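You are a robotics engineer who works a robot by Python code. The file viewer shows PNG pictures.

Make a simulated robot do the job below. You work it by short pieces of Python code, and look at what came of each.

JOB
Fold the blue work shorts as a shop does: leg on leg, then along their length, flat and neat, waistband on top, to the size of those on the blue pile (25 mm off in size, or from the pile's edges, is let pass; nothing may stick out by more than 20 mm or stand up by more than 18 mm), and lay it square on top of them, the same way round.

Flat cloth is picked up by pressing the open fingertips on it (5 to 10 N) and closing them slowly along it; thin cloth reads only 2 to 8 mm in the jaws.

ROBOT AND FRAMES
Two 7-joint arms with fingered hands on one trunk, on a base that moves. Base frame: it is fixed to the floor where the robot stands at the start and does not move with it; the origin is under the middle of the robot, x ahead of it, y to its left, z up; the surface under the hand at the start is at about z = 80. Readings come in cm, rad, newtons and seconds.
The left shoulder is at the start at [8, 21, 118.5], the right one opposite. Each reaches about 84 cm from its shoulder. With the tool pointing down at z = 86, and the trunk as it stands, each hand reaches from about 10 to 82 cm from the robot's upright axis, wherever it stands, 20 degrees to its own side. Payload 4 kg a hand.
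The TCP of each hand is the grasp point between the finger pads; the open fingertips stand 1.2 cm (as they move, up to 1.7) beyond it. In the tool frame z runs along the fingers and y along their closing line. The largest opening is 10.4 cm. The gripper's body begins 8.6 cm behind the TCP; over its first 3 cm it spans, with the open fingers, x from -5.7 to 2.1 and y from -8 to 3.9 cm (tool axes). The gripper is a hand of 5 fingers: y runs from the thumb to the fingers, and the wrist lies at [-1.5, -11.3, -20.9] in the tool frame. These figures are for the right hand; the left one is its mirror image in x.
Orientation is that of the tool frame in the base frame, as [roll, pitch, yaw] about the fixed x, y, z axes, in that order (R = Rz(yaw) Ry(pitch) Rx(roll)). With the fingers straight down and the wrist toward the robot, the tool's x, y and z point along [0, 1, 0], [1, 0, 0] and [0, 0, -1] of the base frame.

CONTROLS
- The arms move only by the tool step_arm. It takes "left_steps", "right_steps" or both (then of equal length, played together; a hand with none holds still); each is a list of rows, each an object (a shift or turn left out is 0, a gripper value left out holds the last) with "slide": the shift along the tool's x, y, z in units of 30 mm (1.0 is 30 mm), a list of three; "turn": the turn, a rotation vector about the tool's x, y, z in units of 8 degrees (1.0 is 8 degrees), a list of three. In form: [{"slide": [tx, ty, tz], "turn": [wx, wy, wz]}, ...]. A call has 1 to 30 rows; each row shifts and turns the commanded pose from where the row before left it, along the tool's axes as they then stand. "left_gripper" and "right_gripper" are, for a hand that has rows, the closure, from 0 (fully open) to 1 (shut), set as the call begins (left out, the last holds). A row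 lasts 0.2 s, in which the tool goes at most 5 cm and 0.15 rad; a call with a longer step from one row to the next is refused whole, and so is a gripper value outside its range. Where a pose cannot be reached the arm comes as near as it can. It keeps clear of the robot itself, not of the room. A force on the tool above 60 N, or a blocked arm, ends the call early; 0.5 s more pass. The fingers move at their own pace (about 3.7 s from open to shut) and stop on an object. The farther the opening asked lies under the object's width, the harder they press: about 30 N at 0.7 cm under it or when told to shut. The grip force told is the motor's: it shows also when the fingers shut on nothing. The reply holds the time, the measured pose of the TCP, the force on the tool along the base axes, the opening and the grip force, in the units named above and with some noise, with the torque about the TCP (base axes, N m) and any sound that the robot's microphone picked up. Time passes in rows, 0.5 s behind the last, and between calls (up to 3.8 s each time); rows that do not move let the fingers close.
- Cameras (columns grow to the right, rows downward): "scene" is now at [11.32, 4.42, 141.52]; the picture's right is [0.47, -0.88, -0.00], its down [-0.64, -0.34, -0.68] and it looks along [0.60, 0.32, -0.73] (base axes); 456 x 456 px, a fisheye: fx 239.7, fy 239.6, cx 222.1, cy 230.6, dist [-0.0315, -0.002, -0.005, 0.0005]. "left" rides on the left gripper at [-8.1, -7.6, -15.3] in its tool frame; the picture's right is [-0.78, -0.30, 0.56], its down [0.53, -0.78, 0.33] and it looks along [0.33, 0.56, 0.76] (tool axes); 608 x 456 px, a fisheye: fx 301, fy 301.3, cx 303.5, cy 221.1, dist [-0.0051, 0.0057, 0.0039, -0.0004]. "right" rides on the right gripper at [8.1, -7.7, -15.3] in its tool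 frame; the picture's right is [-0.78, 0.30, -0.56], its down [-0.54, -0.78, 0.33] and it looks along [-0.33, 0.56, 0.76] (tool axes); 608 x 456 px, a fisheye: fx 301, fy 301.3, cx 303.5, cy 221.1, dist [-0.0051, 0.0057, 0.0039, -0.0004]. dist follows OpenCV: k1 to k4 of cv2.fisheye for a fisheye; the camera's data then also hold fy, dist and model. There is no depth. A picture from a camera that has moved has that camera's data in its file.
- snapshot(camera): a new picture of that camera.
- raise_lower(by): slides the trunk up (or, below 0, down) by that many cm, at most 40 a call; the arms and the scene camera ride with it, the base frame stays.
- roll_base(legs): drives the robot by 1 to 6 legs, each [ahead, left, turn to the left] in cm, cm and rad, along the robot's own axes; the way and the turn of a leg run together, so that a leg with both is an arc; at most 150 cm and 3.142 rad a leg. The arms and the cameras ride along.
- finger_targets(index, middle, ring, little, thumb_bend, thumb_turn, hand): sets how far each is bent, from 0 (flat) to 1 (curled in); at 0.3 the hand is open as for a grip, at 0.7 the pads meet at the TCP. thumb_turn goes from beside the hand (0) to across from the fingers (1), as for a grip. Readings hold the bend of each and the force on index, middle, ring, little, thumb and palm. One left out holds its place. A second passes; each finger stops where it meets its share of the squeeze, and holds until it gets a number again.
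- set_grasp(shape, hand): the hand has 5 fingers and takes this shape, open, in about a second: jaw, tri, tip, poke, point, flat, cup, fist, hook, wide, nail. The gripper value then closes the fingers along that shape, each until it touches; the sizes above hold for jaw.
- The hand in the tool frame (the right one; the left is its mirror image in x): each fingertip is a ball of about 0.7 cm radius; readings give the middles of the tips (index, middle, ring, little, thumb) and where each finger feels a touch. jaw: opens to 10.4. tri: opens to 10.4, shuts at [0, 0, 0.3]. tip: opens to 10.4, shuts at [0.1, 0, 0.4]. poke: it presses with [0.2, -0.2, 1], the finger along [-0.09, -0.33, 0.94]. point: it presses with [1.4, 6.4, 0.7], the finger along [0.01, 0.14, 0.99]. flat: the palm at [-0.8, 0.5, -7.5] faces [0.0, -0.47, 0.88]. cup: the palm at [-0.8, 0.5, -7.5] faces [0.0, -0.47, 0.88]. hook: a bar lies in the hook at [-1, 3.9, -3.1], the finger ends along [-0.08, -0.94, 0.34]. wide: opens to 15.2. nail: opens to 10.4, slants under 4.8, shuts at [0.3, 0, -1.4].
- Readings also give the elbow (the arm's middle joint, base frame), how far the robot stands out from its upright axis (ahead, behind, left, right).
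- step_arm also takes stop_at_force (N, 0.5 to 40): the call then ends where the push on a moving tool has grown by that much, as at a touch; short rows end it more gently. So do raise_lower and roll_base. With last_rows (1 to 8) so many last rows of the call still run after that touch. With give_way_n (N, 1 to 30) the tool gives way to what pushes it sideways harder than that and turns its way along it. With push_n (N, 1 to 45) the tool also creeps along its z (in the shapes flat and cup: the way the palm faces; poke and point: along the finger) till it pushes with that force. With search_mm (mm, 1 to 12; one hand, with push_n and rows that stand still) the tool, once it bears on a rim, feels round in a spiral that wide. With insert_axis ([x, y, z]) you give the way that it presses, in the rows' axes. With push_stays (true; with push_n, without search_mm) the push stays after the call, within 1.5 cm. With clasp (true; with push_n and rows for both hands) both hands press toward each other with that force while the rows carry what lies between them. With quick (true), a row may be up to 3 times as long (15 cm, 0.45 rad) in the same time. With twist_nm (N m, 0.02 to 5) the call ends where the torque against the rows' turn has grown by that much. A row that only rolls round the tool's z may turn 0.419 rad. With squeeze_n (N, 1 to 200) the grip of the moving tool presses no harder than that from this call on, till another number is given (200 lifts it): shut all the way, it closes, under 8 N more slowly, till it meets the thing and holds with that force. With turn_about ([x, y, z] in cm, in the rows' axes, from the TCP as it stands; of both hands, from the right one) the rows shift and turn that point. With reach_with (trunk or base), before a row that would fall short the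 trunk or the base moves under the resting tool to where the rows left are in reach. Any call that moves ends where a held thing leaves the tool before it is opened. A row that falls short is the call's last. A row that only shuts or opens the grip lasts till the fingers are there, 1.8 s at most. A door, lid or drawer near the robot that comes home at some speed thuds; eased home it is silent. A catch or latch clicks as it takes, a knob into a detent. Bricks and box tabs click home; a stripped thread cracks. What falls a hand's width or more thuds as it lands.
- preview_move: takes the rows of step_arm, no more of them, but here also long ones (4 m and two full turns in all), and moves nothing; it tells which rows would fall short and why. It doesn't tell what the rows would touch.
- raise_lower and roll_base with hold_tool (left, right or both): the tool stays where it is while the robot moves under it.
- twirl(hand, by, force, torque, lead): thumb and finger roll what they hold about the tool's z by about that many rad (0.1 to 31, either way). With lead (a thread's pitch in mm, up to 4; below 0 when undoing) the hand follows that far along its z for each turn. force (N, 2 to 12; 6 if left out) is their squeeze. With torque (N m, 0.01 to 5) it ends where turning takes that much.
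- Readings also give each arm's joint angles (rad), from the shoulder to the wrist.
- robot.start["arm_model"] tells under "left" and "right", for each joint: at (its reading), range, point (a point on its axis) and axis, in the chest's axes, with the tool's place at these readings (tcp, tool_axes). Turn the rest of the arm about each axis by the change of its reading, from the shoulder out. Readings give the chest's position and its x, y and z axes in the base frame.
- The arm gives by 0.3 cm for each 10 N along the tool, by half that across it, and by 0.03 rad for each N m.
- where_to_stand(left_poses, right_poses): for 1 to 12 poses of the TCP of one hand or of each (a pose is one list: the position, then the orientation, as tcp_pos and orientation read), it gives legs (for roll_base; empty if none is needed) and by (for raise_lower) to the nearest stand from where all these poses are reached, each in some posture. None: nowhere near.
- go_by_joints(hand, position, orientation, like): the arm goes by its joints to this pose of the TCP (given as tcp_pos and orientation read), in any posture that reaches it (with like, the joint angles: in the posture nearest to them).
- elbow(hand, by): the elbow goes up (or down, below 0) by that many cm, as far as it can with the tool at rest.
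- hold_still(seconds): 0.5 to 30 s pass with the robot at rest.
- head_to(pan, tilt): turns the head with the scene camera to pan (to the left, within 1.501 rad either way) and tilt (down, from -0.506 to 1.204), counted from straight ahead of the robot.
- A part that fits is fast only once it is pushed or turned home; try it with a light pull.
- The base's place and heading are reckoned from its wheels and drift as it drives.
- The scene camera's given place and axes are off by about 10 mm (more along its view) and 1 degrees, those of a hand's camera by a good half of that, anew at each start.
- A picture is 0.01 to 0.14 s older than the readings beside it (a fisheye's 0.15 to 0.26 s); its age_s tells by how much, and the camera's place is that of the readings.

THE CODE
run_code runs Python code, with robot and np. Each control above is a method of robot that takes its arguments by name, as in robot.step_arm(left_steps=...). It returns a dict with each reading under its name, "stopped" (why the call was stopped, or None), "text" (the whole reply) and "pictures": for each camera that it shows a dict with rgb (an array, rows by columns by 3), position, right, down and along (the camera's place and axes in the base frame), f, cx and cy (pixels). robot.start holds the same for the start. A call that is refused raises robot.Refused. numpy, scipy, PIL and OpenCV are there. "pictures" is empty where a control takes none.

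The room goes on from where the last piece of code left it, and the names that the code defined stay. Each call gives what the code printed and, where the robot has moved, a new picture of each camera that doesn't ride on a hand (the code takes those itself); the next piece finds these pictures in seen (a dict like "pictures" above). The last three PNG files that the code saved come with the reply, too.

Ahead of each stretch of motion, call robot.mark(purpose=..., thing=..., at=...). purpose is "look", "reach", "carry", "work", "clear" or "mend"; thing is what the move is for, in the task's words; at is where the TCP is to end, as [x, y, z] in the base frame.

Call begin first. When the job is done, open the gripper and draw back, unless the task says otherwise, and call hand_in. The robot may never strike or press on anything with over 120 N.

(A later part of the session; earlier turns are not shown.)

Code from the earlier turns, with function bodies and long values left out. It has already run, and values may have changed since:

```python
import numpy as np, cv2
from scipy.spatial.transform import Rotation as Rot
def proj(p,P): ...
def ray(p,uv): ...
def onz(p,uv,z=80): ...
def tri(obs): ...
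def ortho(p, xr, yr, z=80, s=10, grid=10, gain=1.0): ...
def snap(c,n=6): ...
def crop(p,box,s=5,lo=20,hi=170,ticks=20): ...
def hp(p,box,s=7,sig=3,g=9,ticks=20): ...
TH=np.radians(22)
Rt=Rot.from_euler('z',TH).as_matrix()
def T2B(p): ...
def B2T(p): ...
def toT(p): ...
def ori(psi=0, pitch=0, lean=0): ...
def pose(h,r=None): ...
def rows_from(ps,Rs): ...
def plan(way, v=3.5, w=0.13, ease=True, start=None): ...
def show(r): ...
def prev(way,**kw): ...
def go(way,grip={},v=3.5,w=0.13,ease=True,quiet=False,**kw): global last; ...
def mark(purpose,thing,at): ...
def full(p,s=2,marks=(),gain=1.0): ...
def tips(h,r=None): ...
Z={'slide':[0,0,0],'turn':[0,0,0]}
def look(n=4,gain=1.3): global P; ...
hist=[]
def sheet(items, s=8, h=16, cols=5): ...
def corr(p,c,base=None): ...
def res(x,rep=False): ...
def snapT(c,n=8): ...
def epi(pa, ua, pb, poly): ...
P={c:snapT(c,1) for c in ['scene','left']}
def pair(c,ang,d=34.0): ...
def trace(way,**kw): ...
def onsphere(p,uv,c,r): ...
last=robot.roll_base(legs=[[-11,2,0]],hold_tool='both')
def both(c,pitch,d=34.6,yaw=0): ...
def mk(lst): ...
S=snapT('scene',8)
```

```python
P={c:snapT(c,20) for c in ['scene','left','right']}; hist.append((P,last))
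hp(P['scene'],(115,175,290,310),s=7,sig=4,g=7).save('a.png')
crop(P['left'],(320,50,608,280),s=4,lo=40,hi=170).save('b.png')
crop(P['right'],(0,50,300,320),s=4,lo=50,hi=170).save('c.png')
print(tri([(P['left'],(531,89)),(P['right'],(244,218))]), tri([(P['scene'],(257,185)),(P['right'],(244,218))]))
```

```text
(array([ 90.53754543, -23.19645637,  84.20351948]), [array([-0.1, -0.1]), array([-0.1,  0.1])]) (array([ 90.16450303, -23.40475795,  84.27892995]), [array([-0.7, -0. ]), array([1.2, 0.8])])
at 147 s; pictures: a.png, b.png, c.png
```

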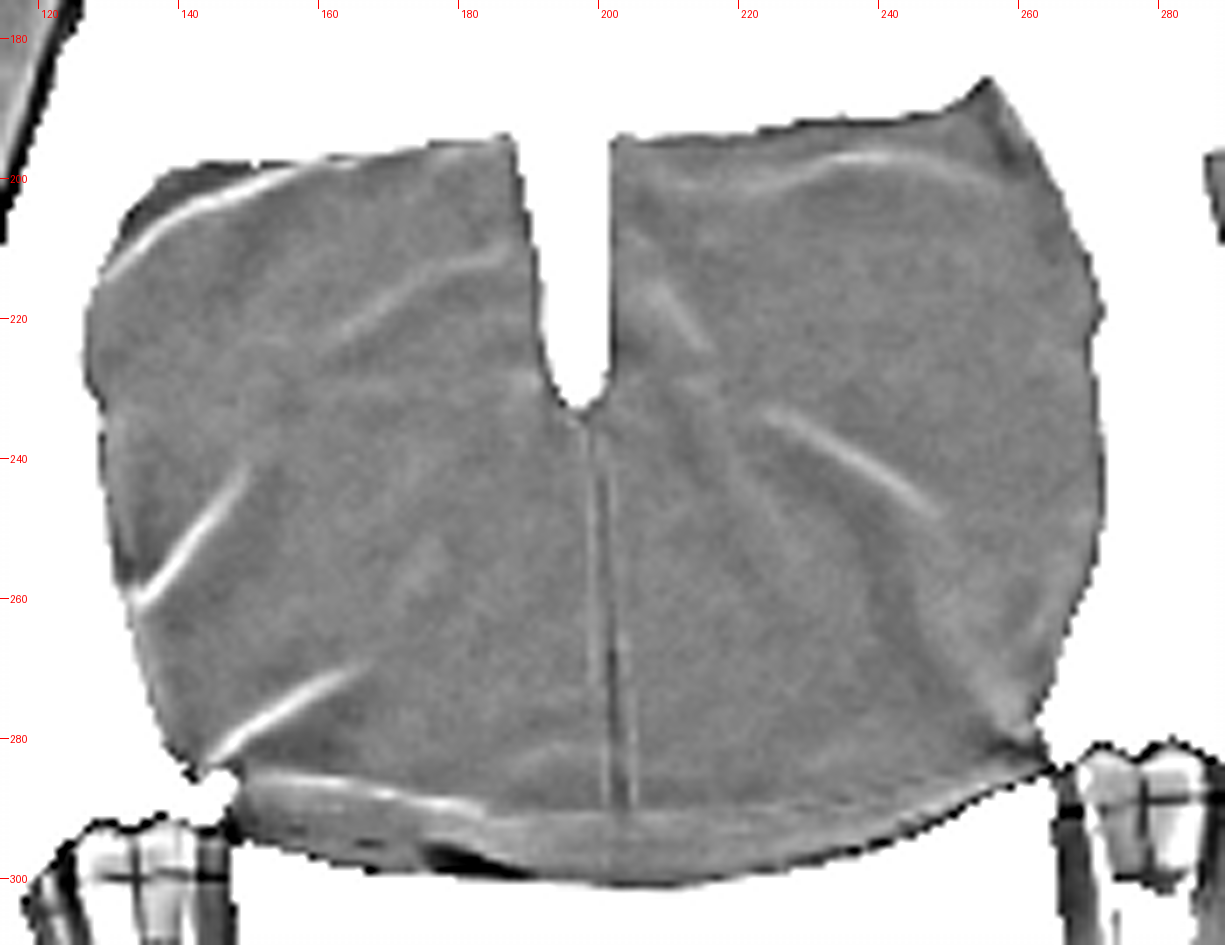

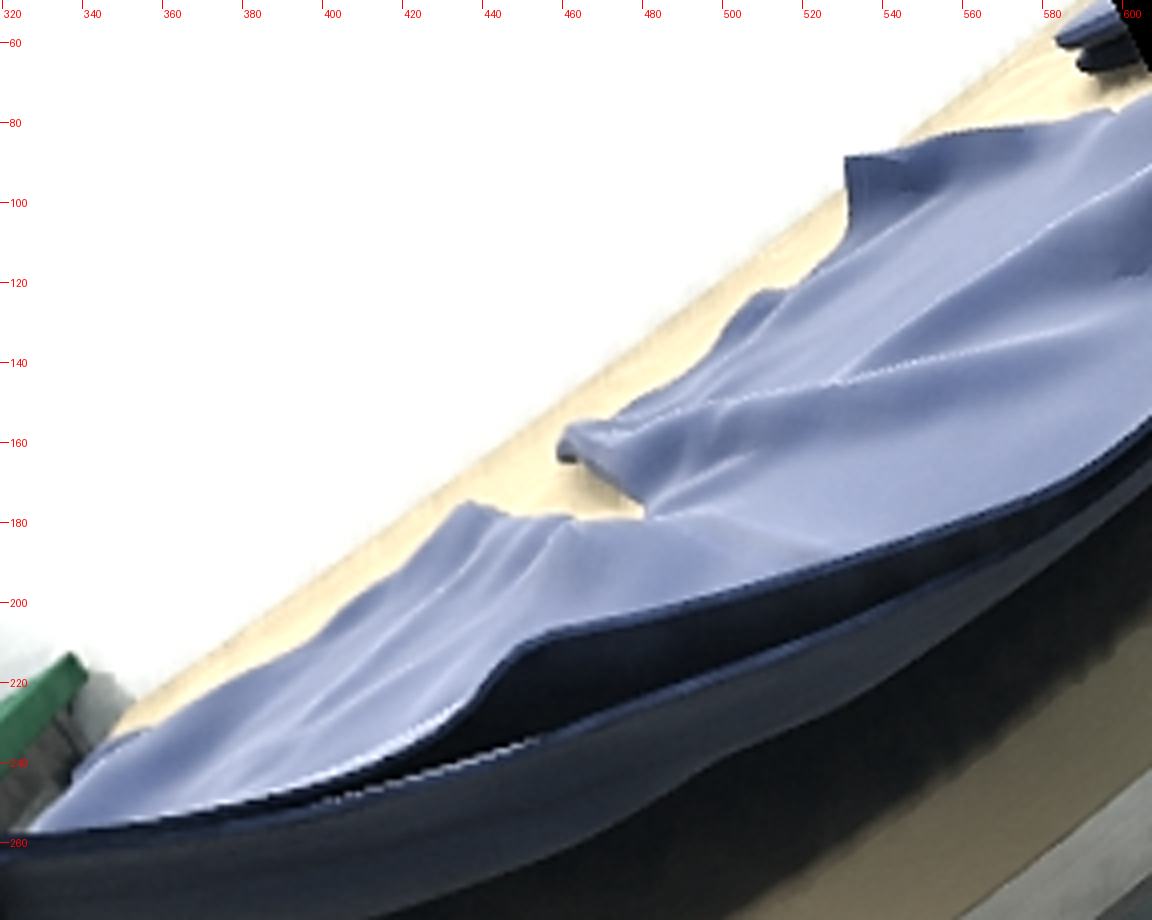

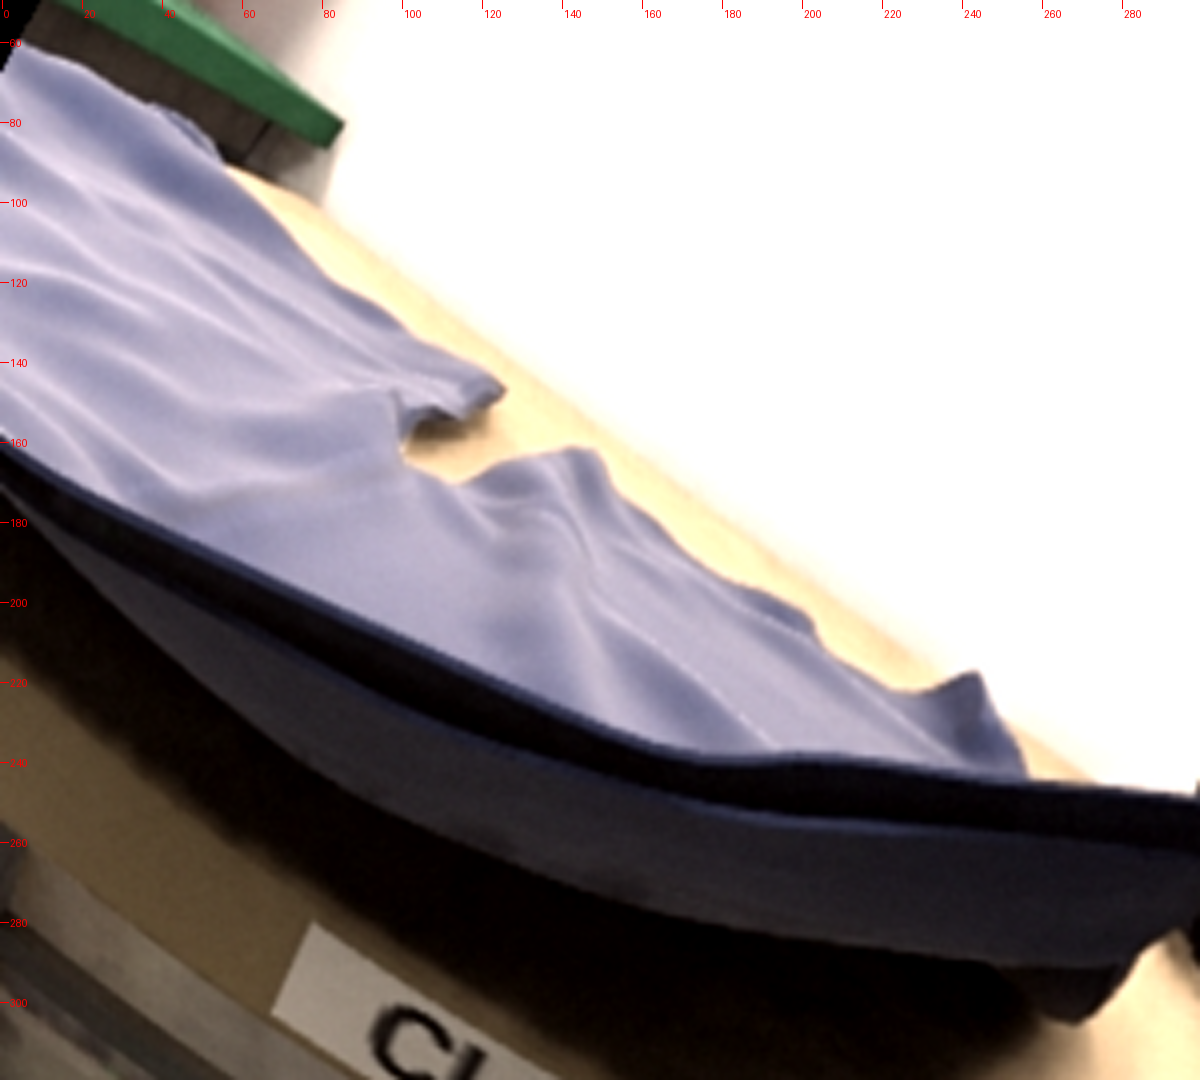

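```python
AM=robot.start['arm_model']
def fk(h,q):
    m=AM[h]; pts=np.array(m['point']); ax=np.array(m['axis']); ax=ax/np.linalg.norm(ax,axis=1)[:,None]
    R=np.eye(3); t=np.zeros(3); Pj=[]; Aj=[]
    for i in range(7):
        Pj.append(R@pts[i]+t); Aj.append(R@ax[i])
        Q=Rot.from_rotvec(ax[i]*(q[i]-m['at'][i])).as_matrix()
        t=R@(pts[i]-Q@pts[i])+t; R=R@Q
    U_,_,V_=np.linalg.svd(np.array(m['tool_axes']).T)
    return R@np.array(m['tcp'])+t, R@(U_@V_), np.array(Pj), np.array(Aj)
def chest(st):  # stance (U,V,heading deg,z) in table frame
    return np.array([st[0],st[1],st[3]]), Rot.from_euler('z',st[2],degrees=True).as_matrix()
def stance(r=None):
    r=r or last; c=B2T(r['chest position']); return (c[0],c[1],np.degrees(r['robot x, y, heading'][2]-TH),c[2])
def ik(h,p,R,st,q0,it=80):
    c,Q=chest(st); p=Q.T@(np.asarray(p,float)-c); R=Q.T@R
    rg=np.array(AM[h]['range']); q=np.array(q0,float); mid=rg.mean(1); half=(rg[:,1]-rg[:,0])/2
    for k in range(it):
        x,Rx,Pj,Aj=fk(h,q); e=np.r_[p-x,20*Rot.from_matrix(R@Rx.T).as_rotvec()]
        J=np.r_[np.cross(Aj,x-Pj).T,20*Aj.T]; Ji=J.T@np.linalg.inv(J@J.T+2*np.eye(6))
        u=(q-mid)/half; dq=Ji@e+(np.eye(7)-np.linalg.pinv(J)@J)@(-0.15*u**5)*(k<it-15)
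        q=np.clip(q+dq*min(1,0.3/(np.abs(dq).max()+1e-9)),rg[:,0]+.02,rg[:,1]-.02)
    x,Rx,Pj,Aj=fk(h,q)
    return q,np.linalg.norm(p-x),Rot.from_matrix(R@Rx.T).magnitude(),Pj@Q.T+c,Pj
st=stance(); print(np.round(st,1))
for h in ('left','right'):
    x,Rx,Pj,Aj=fk(h,last[h+'_joint angles']); c,Q=chest(st)
    print(h,last[h+'_joint angles'],np.round(Q@x+c,1),np.round(pose(h)[0],1))
def rollU(R,deg): return Rot.from_euler('x',deg,degrees=True).as_matrix()@R
def test(h,seq,q0):
    q=q0
    for p,R,st in seq:
        q,ep,er,W,Wl=ik(h,p,R,st,q)
        c,Q=chest(st); cam=Q.T@(np.array(p)+R@np.array([-8.1 if h=='left' else 8.1,-7.6,-15.3])-c)
        print(h,np.round(p),st,'err %.1f %.2f'%(ep,er),'q',np.round(q,1),'elb',np.round(W[3]),'wr(rob)',np.round(Wl[5]),'cam(rob)',np.round(cam))
    return q
s1=(21,-5,40,116); s2=(21,-35,25,116)
test('left',[((47,16,83),ori(0,55),stance()),((47,16,83),ori(0,55),(15,-3,20,120)),((47,16,83),ori(0,55),s1),
  ((47,14,91),rollU(ori(0,65),30),s1),((47,8,96),rollU(ori(0,70),60),s1),((47,-8,94),rollU(ori(0,70),90),(21,-25,30,116)),((47,-16,84),rollU(ori(0,70),130),s2)],last['left_joint angles'])
test('right',[((70,-20,100),ori(20,10),s1),((89,-24,81.5),ori(60,0),s1),((89,0,92),ori(80,0),s1),((89,26,81.5),ori(90,0),s1),((89,20,98),ori(90,10),s1),((89,-27,83),ori(90,35),s2)],last['right_joint angles'])
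```

```text
[  8.9  -1.2  -0.2 126.3]
left [0.295, -0.644, -0.208, 1.676, -0.133, 0.539, -0.045] [48.4 16.2 87.1] [48.6 16.3 86.9]
right [0.126, -0.621, -0.18, 1.662, 0.134, 0.559, -0.264] [ 48.3 -18.3  87. ] [ 48.5 -18.2  86.8]
left [47 16 83] (np.float64(8.888854333568707), np.float64(-1.196983139646007), np.float64(-0.17030800551563388), np.float64(126.32)) err 0.0 0.00 q [ 0.2 -0.6 -0.1  1.5 -0.1  0.7  0. ] elb [ -2.  17. 103.] wr(rob) [ 14.  19. -41.] cam(rob) [ 21.   9. -41.]
left [47 16 83] (15, -3, 20, 120) err 0.0 0.00 q [-0.2 -0.7 -0.1  1.8 -0.2  0.5  0.1] elb [-4. 16. 97.] wr(rob) [ 15.  16. -34.] cam(rob) [ 18.   5. -34.]
left [47 16 83] (21, -5, 40, 116) err 0.0 0.00 q [-0.6 -0.6  0.   1.9 -0.4  0.4  0.3] elb [-6. 14. 93.] wr(rob) [ 16.  16. -30.] cam(rob) [ 15.   4. -30.]
left [47 14 91] (21, -5, 40, 116) err 0.0 0.00 q [-0.5 -0.7 -0.1  2.1 -0.6  0.4 -0. ] elb [-6. 13. 94.] wr(rob) [ 15.  15. -25.] cam(rob) [ 15.   4. -29.]
left [47  8 96] (21, -5, 40, 116) err 0.0 0.00 q [-0.7 -0.7 -0.2  2.2 -0.8  0.2 -0.4] elb [-6. 16. 93.] wr(rob) [ 13.  11. -20.] cam(rob) [ 14.   2. -28.]
left [47 -8 94] (21, -25, 30, 116) err 0.0 0.00 q [-0.6 -0.8 -0.1  2.3 -1.   0.2 -0.6] elb [-6. -1. 98.] wr(rob) [ 12.  17. -20.] cam(rob) [ 17.  12. -30.]
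left [ 47 -16  84] (21, -35, 25, 116) err 0.0 0.00 q [-0.2 -0.9 -0.1  2.  -1.1  0.4 -1.4] elb [ -4. -17.  98.] wr(rob) [ 11.  18. -29.] cam(rob) [ 19.  19. -37.]
right [ 70 -20 100] (21, -5, 40, 116) err 0.0 0.00 q [-0.9 -1.   2.1  2.4  1.2 -1.5  0.2] elb [ 40. -40.  98.] wr(rob) [ 13. -39.   3.] cam(rob) [ 21. -32.  -2.]
right [ 89. -24.  82.] (21, -5, 40, 116) err 0.0 0.00 q [-1.5 -1.   1.9  1.1  1.5 -1.3 -1.1] elb [ 55. -38. 100.] wr(rob) [ 30. -64. -14.] cam(rob) [ 30. -53. -19.]
right [89  0 92] (21, -5, 40, 116) err 7.5 0.19 q [-1.8 -1.1  2.   1.2  1.5 -1.3 -0.8] elb [ 62. -33. 102.] wr(rob) [ 42. -54.  -7.] cam(rob) [ 44. -39.  -9.]
right [89. 26. 82.] (21, -5, 40, 116) err 33.8 0.66 q [-1.8 -1.1  1.7  1.   1.6 -0.9 -0.6] elb [ 62. -33. 103.] wr(rob) [ 43. -53. -16.] cam(rob) [ 61. -21. -19.]
right [89 20 98] (21, -5, 40, 116) err 23.8 0.55 q [-1.8 -1.1  1.9  1.1  1.7 -1.1 -0.7] elb [ 62. -33. 103.] wr(rob) [ 42. -54.  -9.] cam(rob) [ 55. -27.  -4.]
right [ 89 -27  83] (21, -35, 25, 116) err 23.1 0.44 q [-1.8 -1.1  1.7  0.8  2.5 -1.1 -1.7] elb [ 52. -72. 101.] wr(rob) [ 40. -57. -22.] cam(rob) [ 51. -32. -25.]
at 147 s; pictures: none, as the robot has not moved
```

```python
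qR0=robot.start['right_joint angles']
for s1 in [(21,-5,40,116),(17,0,40,112),(17,-2,35,112),(19,2,40,112)]:
    s2=(s1[0],-35,25,s1[3]); print('---')
    test('right',[((89,-24,81.5),ori(40,0),s1),((89,26,81.5),ori(90,0),s1),((89,26,81.5),ori(70,0),s1),((89,20,98),ori(90,10),s1),((89,-27,83),ori(90,35),s2)],qR0)
    test('left',[((47,16,83),ori(0,55),s1)],last['left_joint angles'])
def bp(p,R): return [float(x) for x in np.r_[T2B(p),Rot.from_matrix(Rt@R).as_euler('xyz')]]
r=robot.where_to_stand(left_poses=[bp((47,16,83),ori(0,55))],right_poses=[bp((89,26,81.5),ori(90)),bp((89,-24,81.5),ori(40))])
print(r['text'])
```

```text
---
right [ 89. -24.  82.] (21, -5, 40, 116) err 0.0 0.00 q [ 1.7  0.9 -1.1  1.3  1.2 -1.2 -0.7] elb [ 52. -36.  97.] wr(rob) [ 29. -60. -14.] cam(rob) [ 32. -50. -19.]
right [89. 26. 82.] (21, -5, 40, 116) err 3.4 0.09 q [ 0.1  1.4 -0.8  0.1  1.4 -1.1 -1.3] elb [ 66.  -2. 108.] wr(rob) [ 66. -28. -12.] cam(rob) [ 61. -21. -19.]
right [89. 26. 82.] (21, -5, 40, 116) err 0.0 0.00 q [ 0.3  1.2 -0.9  0.5  1.1 -0.9 -0.6] elb [ 66.  -7. 103.] wr(rob) [ 63. -27. -14.] cam(rob) [ 61. -17. -19.]
right [89 20 98] (21, -5, 40, 116) err 0.0 0.00 q [ 0.6  1.3 -0.8  0.7  1.4 -1.3 -0.9] elb [ 69. -14. 107.] wr(rob) [ 60. -37.   1.] cam(rob) [ 55. -27.  -4.]
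right [ 89 -27  83] (21, -35, 25, 116) err 0.0 0.00 q [ 0.5  1.  -0.4  0.4  1.6 -1.4 -1.7] elb [ 61. -52.  98.] wr(rob) [ 57. -41. -22.] cam(rob) [ 51. -32. -25.]
left [47 16 83] (21, -5, 40, 116) err 0.0 0.00 q [-0.6 -0.6  0.   1.9 -0.4  0.4  0.4] elb [-6. 13. 93.] wr(rob) [ 16.  16. -30.] cam(rob) [ 15.   4. -30.]
---
right [ 89. -24.  82.] (17, 0, 40, 112) err 0.0 0.00 q [ 1.5  1.  -0.9  1.   1.2 -1.3 -0.8] elb [ 52. -31.  96.] wr(rob) [ 28. -66. -10.] cam(rob) [ 32. -57. -15.]
right [89. 26. 82.] (17, 0, 40, 112) err 5.0 0.14 q [ 0.2  1.4 -0.7  0.1  1.4 -1.2 -1.3] elb [ 63.   1. 107.] wr(rob) [ 66. -33.  -6.] cam(rob) [ 61. -27. -15.]
right [89. 26. 82.] (17, 0, 40, 112) err 0.0 0.00 q [ 0.4  1.2 -0.8  0.5  1.1 -1.  -0.7] elb [ 63.  -4. 101.] wr(rob) [ 63. -33. -10.] cam(rob) [ 61. -23. -15.]
right [89 20 98] (17, 0, 40, 112) err 0.0 0.00 q [ 0.6  1.4 -0.7  0.6  1.5 -1.4 -1. ] elb [ 66.  -9. 107.] wr(rob) [ 60. -43.   5.] cam(rob) [ 55. -34.  -0.]
right [ 89 -27  83] (17, -35, 25, 112) err 3.8 0.12 q [ 0.4  1.3 -0.2  0.1  1.5 -1.4 -1.9] elb [ 61. -50. 102.] wr(rob) [ 62. -43. -15.] cam(rob) [ 55. -33. -21.]
left [47 16 83] (17, 0, 40, 112) err 0.0 0.00 q [-0.4 -0.5 -0.3  2.  -0.3  0.1  0.2] elb [-7. 16. 87.] wr(rob) [ 16.   9. -26.] cam(rob) [ 15.  -2. -26.]
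---
right [ 89. -24.  82.] (17, -2, 35, 112) err 0.0 0.00 q [ 1.4  1.1 -1.1  1.   1.3 -1.2 -0.7] elb [ 52. -35.  97.] wr(rob) [ 35. -62. -10.] cam(rob) [ 38. -52. -15.]
right [89. 26. 82.] (17, -2, 35, 112) err 14.7 0.38 q [ 0.   1.5 -0.7  0.1  1.5 -1.1 -1.4] elb [ 61.   1. 109.] wr(rob) [ 68. -20.  -1.] cam(rob) [ 64. -20. -15.]
right [89. 26. 82.] (17, -2, 35, 112) err 0.1 0.00 q [ 0.1  1.4 -0.8  0.1  1.2 -1.  -0.9] elb [ 62.  -2. 105.] wr(rob) [ 67. -26. -10.] cam(rob) [ 64. -16. -15.]
right [89 20 98] (17, -2, 35, 112) err 0.0 0.00 q [ 0.3  1.5 -0.6  0.3  1.3 -1.4 -1.1] elb [ 65.  -8. 109.] wr(rob) [ 64. -36.   5.] cam(rob) [ 59. -27.  -0.]
right [ 89 -27  83] (17, -35, 25, 112) err 3.8 0.12 q [ 0.4  1.3 -0.2  0.1  1.5 -1.4 -1.9] elb [ 61. -50. 102.] wr(rob) [ 62. -43. -15.] cam(rob) [ 55. -33. -21.]
left [47 16 83] (17, -2, 35, 112) err 0.0 0.00 q [-0.4 -0.6 -0.2  2.  -0.3  0.2  0.2] elb [-7. 16. 88.] wr(rob) [ 16.  12. -26.] cam(rob) [ 16.   1. -26.]
---
right [ 89. -24.  82.] (19, 2, 40, 112) err 0.0 0.00 q [ 1.6  1.  -0.8  1.1  1.2 -1.4 -0.9] elb [ 53. -29.  94.] wr(rob) [ 26. -66. -10.] cam(rob) [ 29. -57. -15.]
right [89. 26. 82.] (19, 2, 40, 112) err 0.0 0.00 q [ 0.4  1.3 -0.8  0.4  1.3 -1.2 -1.1] elb [ 66.  -3. 102.] wr(rob) [ 63. -36. -10.] cam(rob) [ 58. -27. -15.]
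right [89. 26. 82.] (19, 2, 40, 112) err 0.0 0.00 q [ 0.5  1.2 -0.9  0.7  1.1 -1.1 -0.6] elb [65. -6. 99.] wr(rob) [ 60. -34. -10.] cam(rob) [ 58. -23. -15.]
right [89 20 98] (19, 2, 40, 112) err 0.0 0.00 q [ 0.7  1.4 -0.8  0.8  1.5 -1.4 -0.9] elb [ 68. -11. 105.] wr(rob) [ 57. -44.   5.] cam(rob) [ 52. -34.  -0.]
right [ 89 -27  83] (19, -35, 25, 112) err 0.0 0.00 q [ 0.5  1.1 -0.4  0.3  1.6 -1.4 -1.7] elb [ 61. -52.  97.] wr(rob) [ 59. -42. -18.] cam(rob) [ 53. -33. -21.]
left [47 16 83] (19, 2, 40, 112) err 0.0 0.00 q [-0.3 -0.6 -0.4  2.  -0.3  0.2  0.1] elb [-7. 17. 89.] wr(rob) [ 13.   9. -26.] cam(rob) [ 12.  -3. -26.]
legs: [[37.5, 0.0, 0.0], [0.0, 0.0, 0.262]]
by: -10.0
at 147 s; pictures: scene
```

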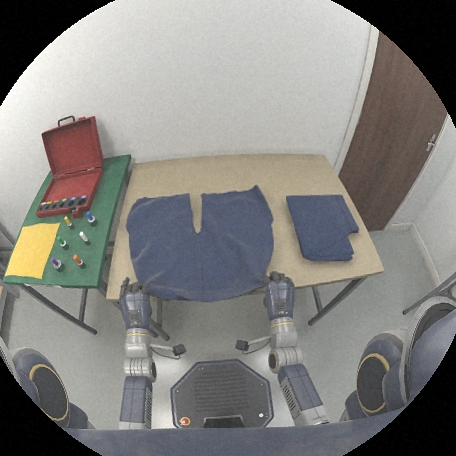

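```python
mark("work","blue work shorts",(46.8,16.3,82.6))
go(mk([((46.8,-1,82.6),60)]),v=1.2)
mark("clear","right waistband corner",(44,-21,92))
last=robot.step_arm(right_steps=[Z]*4,right_gripper=0.65); show(last)
way={'right':[((42,-21,83.5),ori(0,58,4)),((44,-24,94),ori(5,45)),((70,-24,101),ori(20,10))]}
prev(way,v=3.5)
```

```text
left T [46.87 16.39 82.58] y [ 0.49 -0.01  0.87] z [ 0.87  0.07 -0.49] F [ 1.6 -1.3 -0.4] w 0.0 gf 29.6 ff [0.0, 0.0, 0.1, 0.0, 0.0, 0.0] elb [ -0.  15. 102.]
right T [ 46.86 -18.31  82.58] y [ 0.5  -0.    0.87] z [ 0.86 -0.07 -0.5 ] F [1.4 2.4 4. ] w 0.0 gf 30.0 ff [0.0, 0.0, 0.0, 0.0, 0.1, 0.0] elb [ -0. -21. 102.]
t 148.4 stopped None chest [  8.9  -1.2 126.3]
["left joints allow a turn about the tool's z of: [1.571, -0.349]", "right joints allow a turn about the tool's z of: [0.698, -2.094]"]
left T [46.87 16.36 82.58] y [ 0.5  -0.01  0.87] z [ 0.87  0.07 -0.49] F [ 1.6 -1.4 -0.3] w 0.0 gf 30.3 ff [0.0, 0.0, 0.0, 0.0, 0.1, 0.1] elb [ -0.  15. 102.]
right T [ 47.13 -18.24  82.6 ] y [ 0.5  -0.    0.87] z [ 0.86 -0.07 -0.5 ] F [1.6 2.1 3.8] w 3.78 gf 0.0 ff [0.0, 0.0, 0.0, 0.0, 0.1, 0.0] elb [ -0. -21. 102.]
t 151.1 stopped None chest [  8.9  -1.2 126.3]
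["right joints allow a turn about the tool's z of: [0.698, -2.094]"]
14 rows: every row is in reach
right fingertips at the last pose, as now bent (base frame): [[75.3, 6.2, 101.0], [76.5, 4.9, 101.0], [77.6, 3.7, 101.4], [78.6, 2.6, 102.6], [71.9, 2.3, 100.2]]
at 151 s; pictures: scene
```

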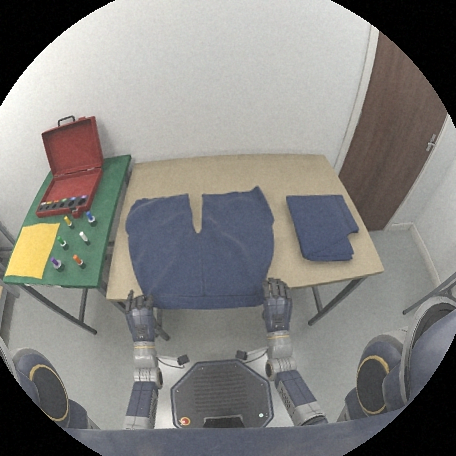

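```python
mark("reach","right hem corner of the shorts",(70,-24,101))
go(way,v=3.5)
print(last['right_joint angles'])
look(8)
ortho(P['scene'],(38,115),(-45,40),z=80.7,s=12,gain=1.6).save('b.png')
```

```text
left T [46.89 16.36 82.6 ] y [ 0.5  -0.01  0.87] z [ 0.87  0.07 -0.49] F [ 0.8  0.4 -2. ] w 0.0 gf 30.1 ff [0.1, 0.1, 0.0, 0.0, 0.0, 0.1] elb [ -0.  15. 102.]
right T [ 70.05 -23.99 100.96] y [0.93 0.34 0.17] z [ 0.16  0.06 -0.99] F [ 0.3 -0.9  0.3] w 3.78 gf 0.0 ff [0.1, 0.0, 0.0, 0.1, 0.0, 0.1] elb [ 35. -18. 103.]
t 155.6 stopped None chest [  9.   -1.2 126.3]
["right joints allow a turn about the tool's z of: [3.142, -1.92]"]
[-0.19, 0.738, 0.583, 1.499, 0.138, -1.506, -0.712]
at 156 s; pictures: scene, a.png, c.png, b.png
```

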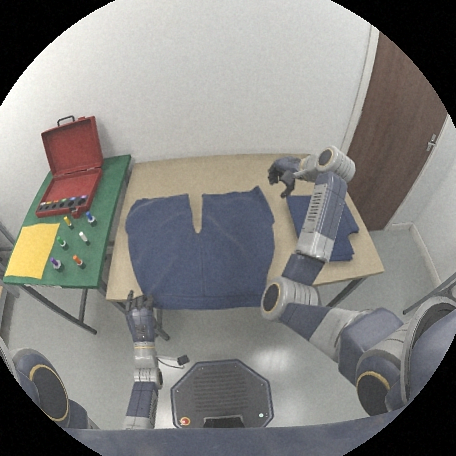

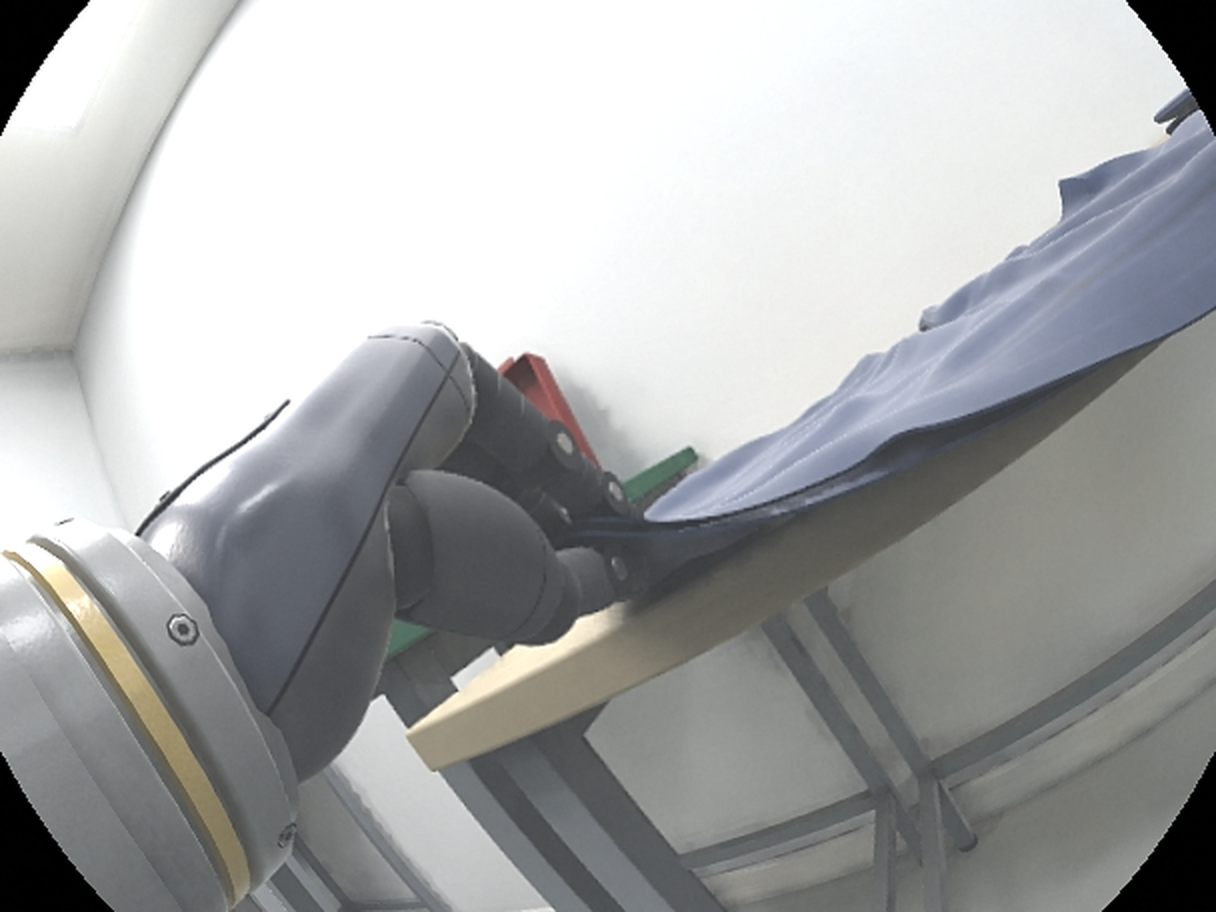

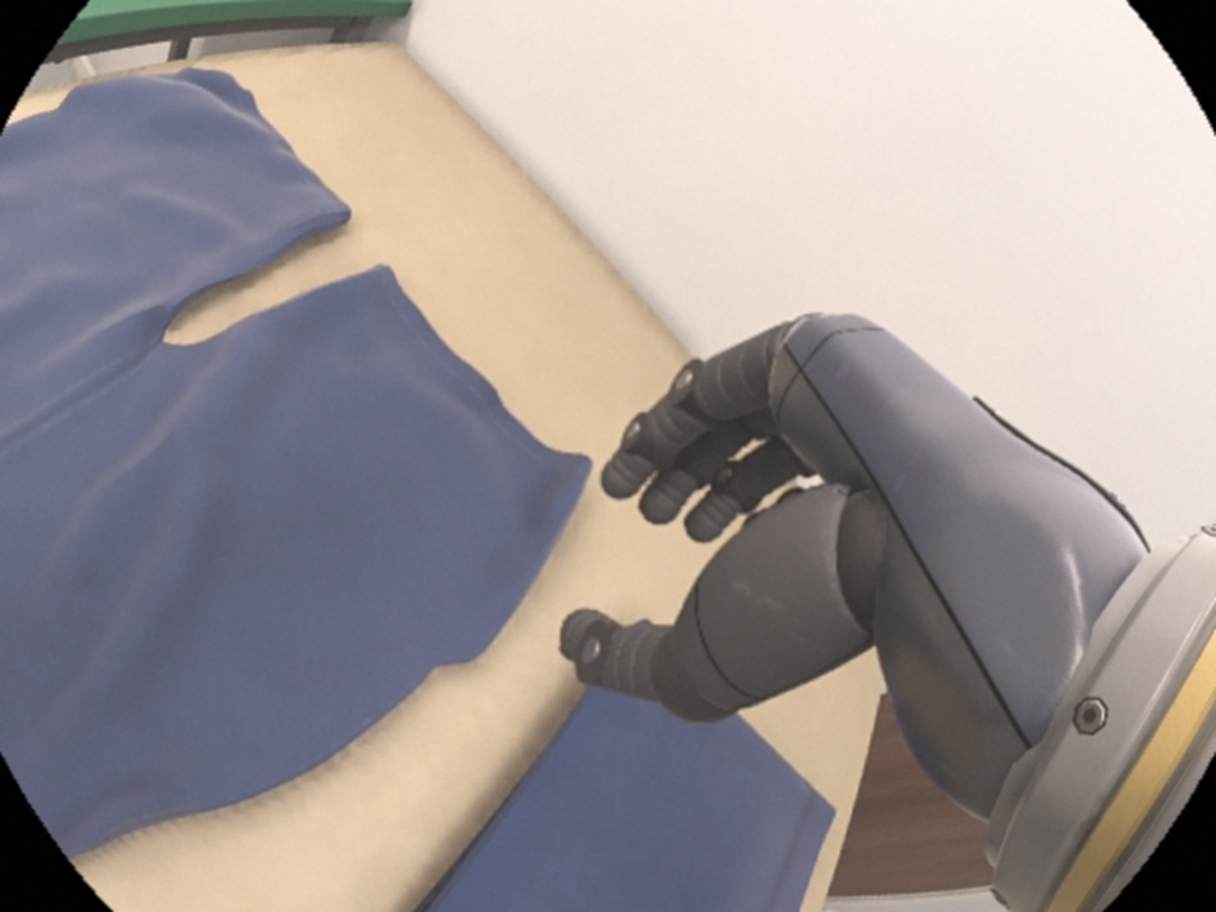

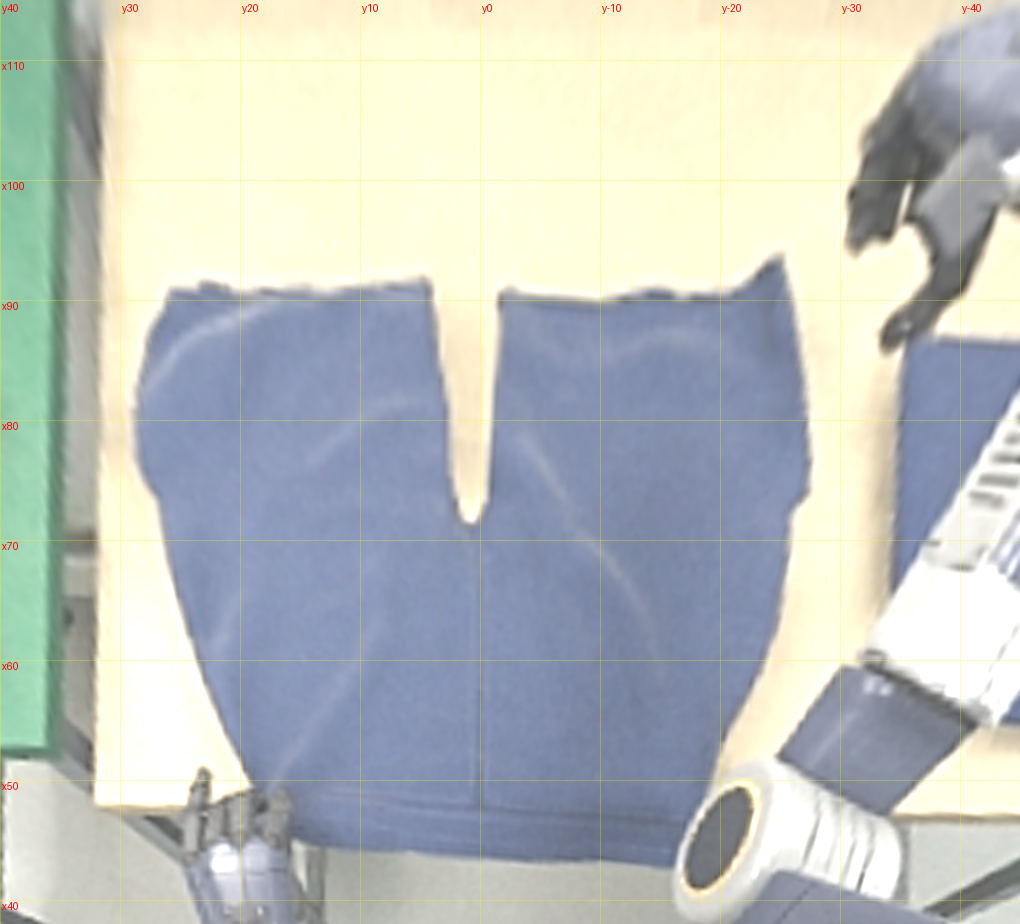

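```python
Rr=snapT('right',20)
crop(Rr,(170,110,320,350),s=5,lo=60,hi=150).save('a.png')
crop(Rr,(10,15,190,180),s=6,lo=60,hi=160).save('b.png')
```

```text
at 156 s; pictures: a.png, b.png
```

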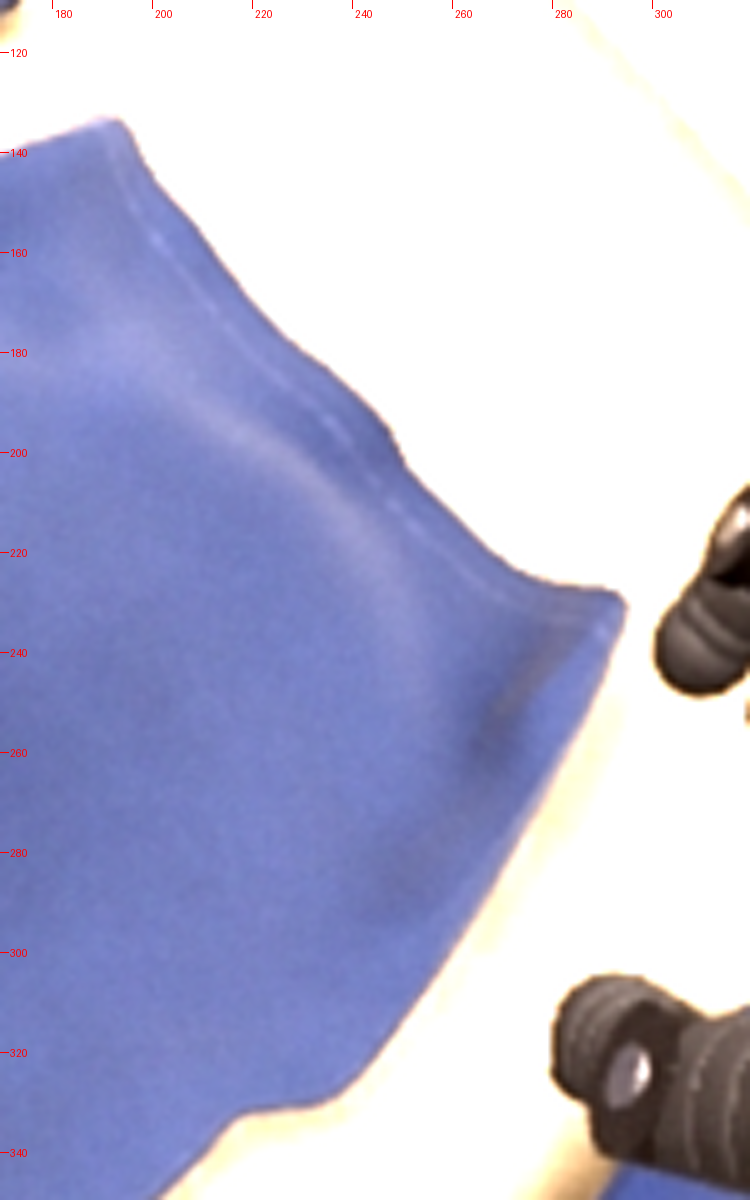

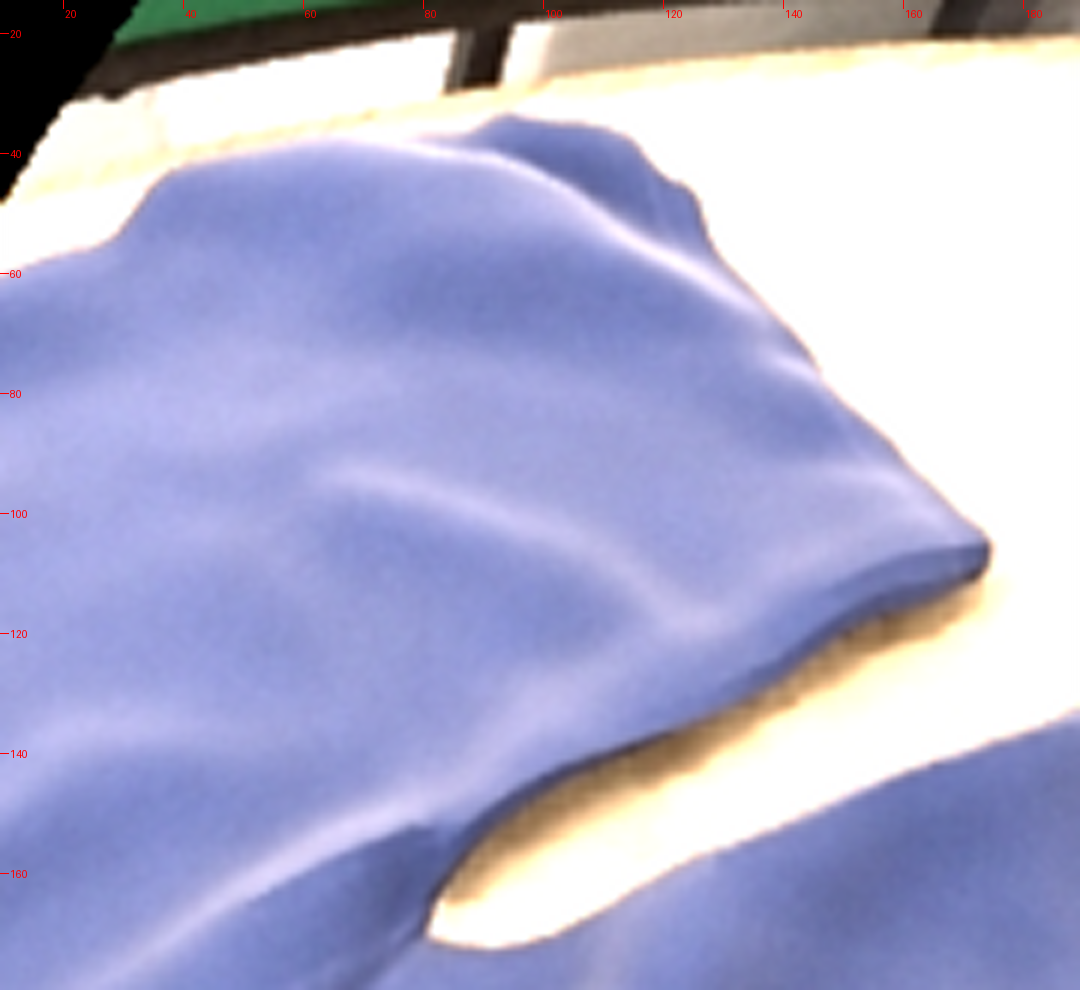

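```python
st=stance(); s0=(21,-10,30,116.3)
def ride(p,R,sa,sb):
    ca,Qa=chest(sa); cb,Qb=chest(sb); M=Qb@Qa.T
    return M@(np.asarray(p,float)-ca)+cb, M@R
p0,Rp0=ride((91,-30,93),ori(90,10),s0,st); print(np.round(p0,1))
q=test('right',[((91,-30,93),ori(90,10),s0)],qR0)
test('right',[((90,-23.5,83.5),ori(95,10),s0),((90,-27,92),ori(95,40),s0),((89,-27.5,82.3),ori(95,45),s0)],q)
test('left',[(pose('left')[0],pose('left')[1],s0)],last['left_joint angles'])
def leg_to(sb,sa=None):
    sa=sa or stance(); th=np.radians(sb[2]-sa[2]); d=Rot.from_euler('z',-sa[2],degrees=True).as_matrix()[:2,:2]@(np.array(sb[:2])-np.array(sa[:2]))
    return d,th
print(leg_to(s0))
```

```text
[ 59.5 -53.7 103. ]
right [ 91 -30  93] (21, -10, 30, 116.3) err 0.0 0.00 q [ 1.   1.4 -1.   0.4  1.8 -1.7 -1.7] elb [ 63. -40. 110.] wr(rob) [ 45. -66.  -5.] cam(rob) [ 39. -57. -10.]
right [ 90. -24.  84.] (21, -10, 30, 116.3) err 0.0 0.00 q [ 0.9  1.2 -0.9  0.4  1.7 -1.6 -1.8] elb [ 63. -37. 104.] wr(rob) [ 48. -60. -14.] cam(rob) [ 41. -52. -19.]
right [ 90 -27  92] (21, -10, 30, 116.3) err 9.3 0.44 q [ 0.8  1.5 -0.5  0.1  1.7 -2.  -2.2] elb [ 66. -35. 112.] wr(rob) [ 48. -65.  -4.] cam(rob) [ 37. -60. -17.]
right [ 89. -28.  82.] (21, -10, 30, 116.3) err 18.7 0.84 q [ 0.8  1.5 -0.5  0.1  1.6 -2.  -2.6] elb [ 67. -33. 111.] wr(rob) [ 51. -62.  -5.] cam(rob) [ 36. -60. -29.]
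left [47. 16. 83.] (21, -10, 30, 116.3) err 0.0 0.00 q [-0.3 -0.7  0.1  1.8 -0.4  0.7  0.4] elb [-3.  7. 95.] wr(rob) [ 15.  22. -33.] cam(rob) [ 17.  10. -33.]
(array([12.01470787, -8.75020535]), np.float64(0.5265712110370513))
at 156 s; pictures: none, as the robot has not moved
```

```python
def arc(sb):
    d,th=leg_to(sb)
    s=np.sinc(th/np.pi); c=(1-np.cos(th))/th if abs(th)>1e-6 else 0
    a,l=np.linalg.solve([[s,-c],[c,s]],d); return [float(a),float(l),float(th)]
sA=(18,-7,20,118)
q=test('right',[((88,-20,94),ori(-60,0),sA),((90,-23.5,83.5),ori(-75,0),sA),((92,-27,94),ori(-75,0),sA)],last['right_joint angles'])
mark("reach","right hem corner of the shorts",(83,-7,93))
last=robot.roll_base(legs=[arc(sA)],hold_tool='left'); show(last)
if not last['stopped']:
    last=robot.raise_lower(by=-8,hold_tool='left'); show(last)
print(np.round(stance(),1),last['right_joint angles'],last['left_joint angles'])
way={'right':[((90,-17,93),ori(-70,0))]}
prev(way)
```

```text
right [ 88 -20  94] (18, -7, 20, 118) err 0.0 0.00 q [-0.3  1.2  1.   1.  -1.4 -1.4  0.9] elb [ 53.  -6. 106.] wr(rob) [ 58. -25.  -3.] cam(rob) [ 68. -27.  -9.]
right [ 90. -24.  84.] (18, -7, 20, 118) err 0.0 0.00 q [-0.1  1.1  1.   0.6 -1.5 -1.4  1.4] elb [ 56. -11. 105.] wr(rob) [ 62. -29. -14.] cam(rob) [ 71. -33. -19.]
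right [ 92 -27  94] (18, -7, 20, 118) err 0.0 0.00 q [-0.1  1.3  1.   0.6 -1.5 -1.5  1.2] elb [ 58. -11. 110.] wr(rob) [ 62. -33.  -3.] cam(rob) [ 71. -37.  -9.]
left T [46.92 16.6  82.62] y [ 0.5  -0.    0.87] z [ 0.87  0.07 -0.5 ] F [ 1.8 -1.7 -0.3] w 0.0 gf 30.1 ff [0.0, 0.1, 0.1, 0.0, 0.0, 0.1] elb [  1.  10. 102.]
right T [ 83.18  -6.88 100.95] y [0.75 0.64 0.17] z [ 0.13  0.11 -0.99] F [-1.4  0.  -0.1] w 3.78 gf 0.2 ff [0.1, 0.1, 0.0, 0.0, 0.1, 0.0] elb [ 48. -13. 103.]
t 159.1 stopped None chest [ 18.   -6.7 126.3]
left T [46.9  16.59 82.66] y [ 0.5  -0.    0.87] z [ 0.87  0.07 -0.5 ] F [ 1.2 -0.7 -1. ] w 0.0 gf 29.2 ff [0.0, 0.1, 0.0, 0.0, 0.1, 0.0] elb [-3. 10. 97.]
right T [83.21 -6.88 93.  ] y [0.75 0.64 0.17] z [ 0.13  0.11 -0.99] F [-0.5  1.2 -0.8] w 3.78 gf 0.0 ff [0.1, 0.1, 0.0, 0.0, 0.0, 0.0] elb [ 48. -13.  95.]
t 161.0 stopped None chest [ 18.   -6.8 118.3]
[ 18.   -6.8  20.2 118.3] [-0.187, 0.737, 0.578, 1.499, 0.14, -1.504, -0.709] [-0.075, -0.737, -0.017, 1.751, -0.319, 0.712, 0.222]
17 rows: every row is in reach
right fingertips at the last pose, as now bent (base frame): [[91.9, 16.4, 92.6], [90.6, 15.3, 92.6], [89.4, 14.1, 93.0], [88.5, 13.0, 94.2], [87.9, 19.9, 92.7]]
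at 161 s; pictures: scene
```

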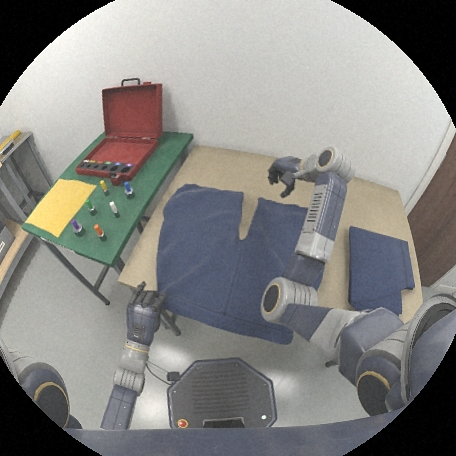

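```python
mark("reach","right hem corner of the shorts",(91.5,-21,89))
go({'right':[((91.5,-21,89),ori(-72,0,8))]},grip={'right':0.45})
print(last['right_joint angles'])
Rr=snapT('right',12); print(np.round(Rr['position'],1))
full(Rr).save('a.png')
crop(Rr,(0,150,420,456),s=3,lo=20,hi=170).save('b.png')
```

```text
left T [46.91 16.59 82.61] y [ 0.5  -0.    0.87] z [ 0.87  0.07 -0.5 ] F [ 1.2 -0.6 -1.1] w 0.0 gf 30.3 ff [0.0, 0.0, 0.1, 0.1, 0.0, 0.0] elb [-3. 10. 98.]
right T [ 91.46 -21.01  88.92] y [ 0.31 -0.95  0.  ] z [-0.14 -0.05 -0.99] F [0.2 0.  0. ] w 5.56 gf 0.1 ff [0.0, 0.1, 0.0, 0.0, 0.0, 0.1] elb [ 59. -14. 109.]
t 165.0 stopped None chest [ 18.1  -6.8 118.3]
["right joints allow a turn about the tool's z of: [0.0, -2.443]"]
[0.038, 1.307, 0.531, 0.281, -1.169, -1.581, 1.388]
[ 98.8 -10.8 102.5]
at 165 s; pictures: scene, a.png, b.png
```

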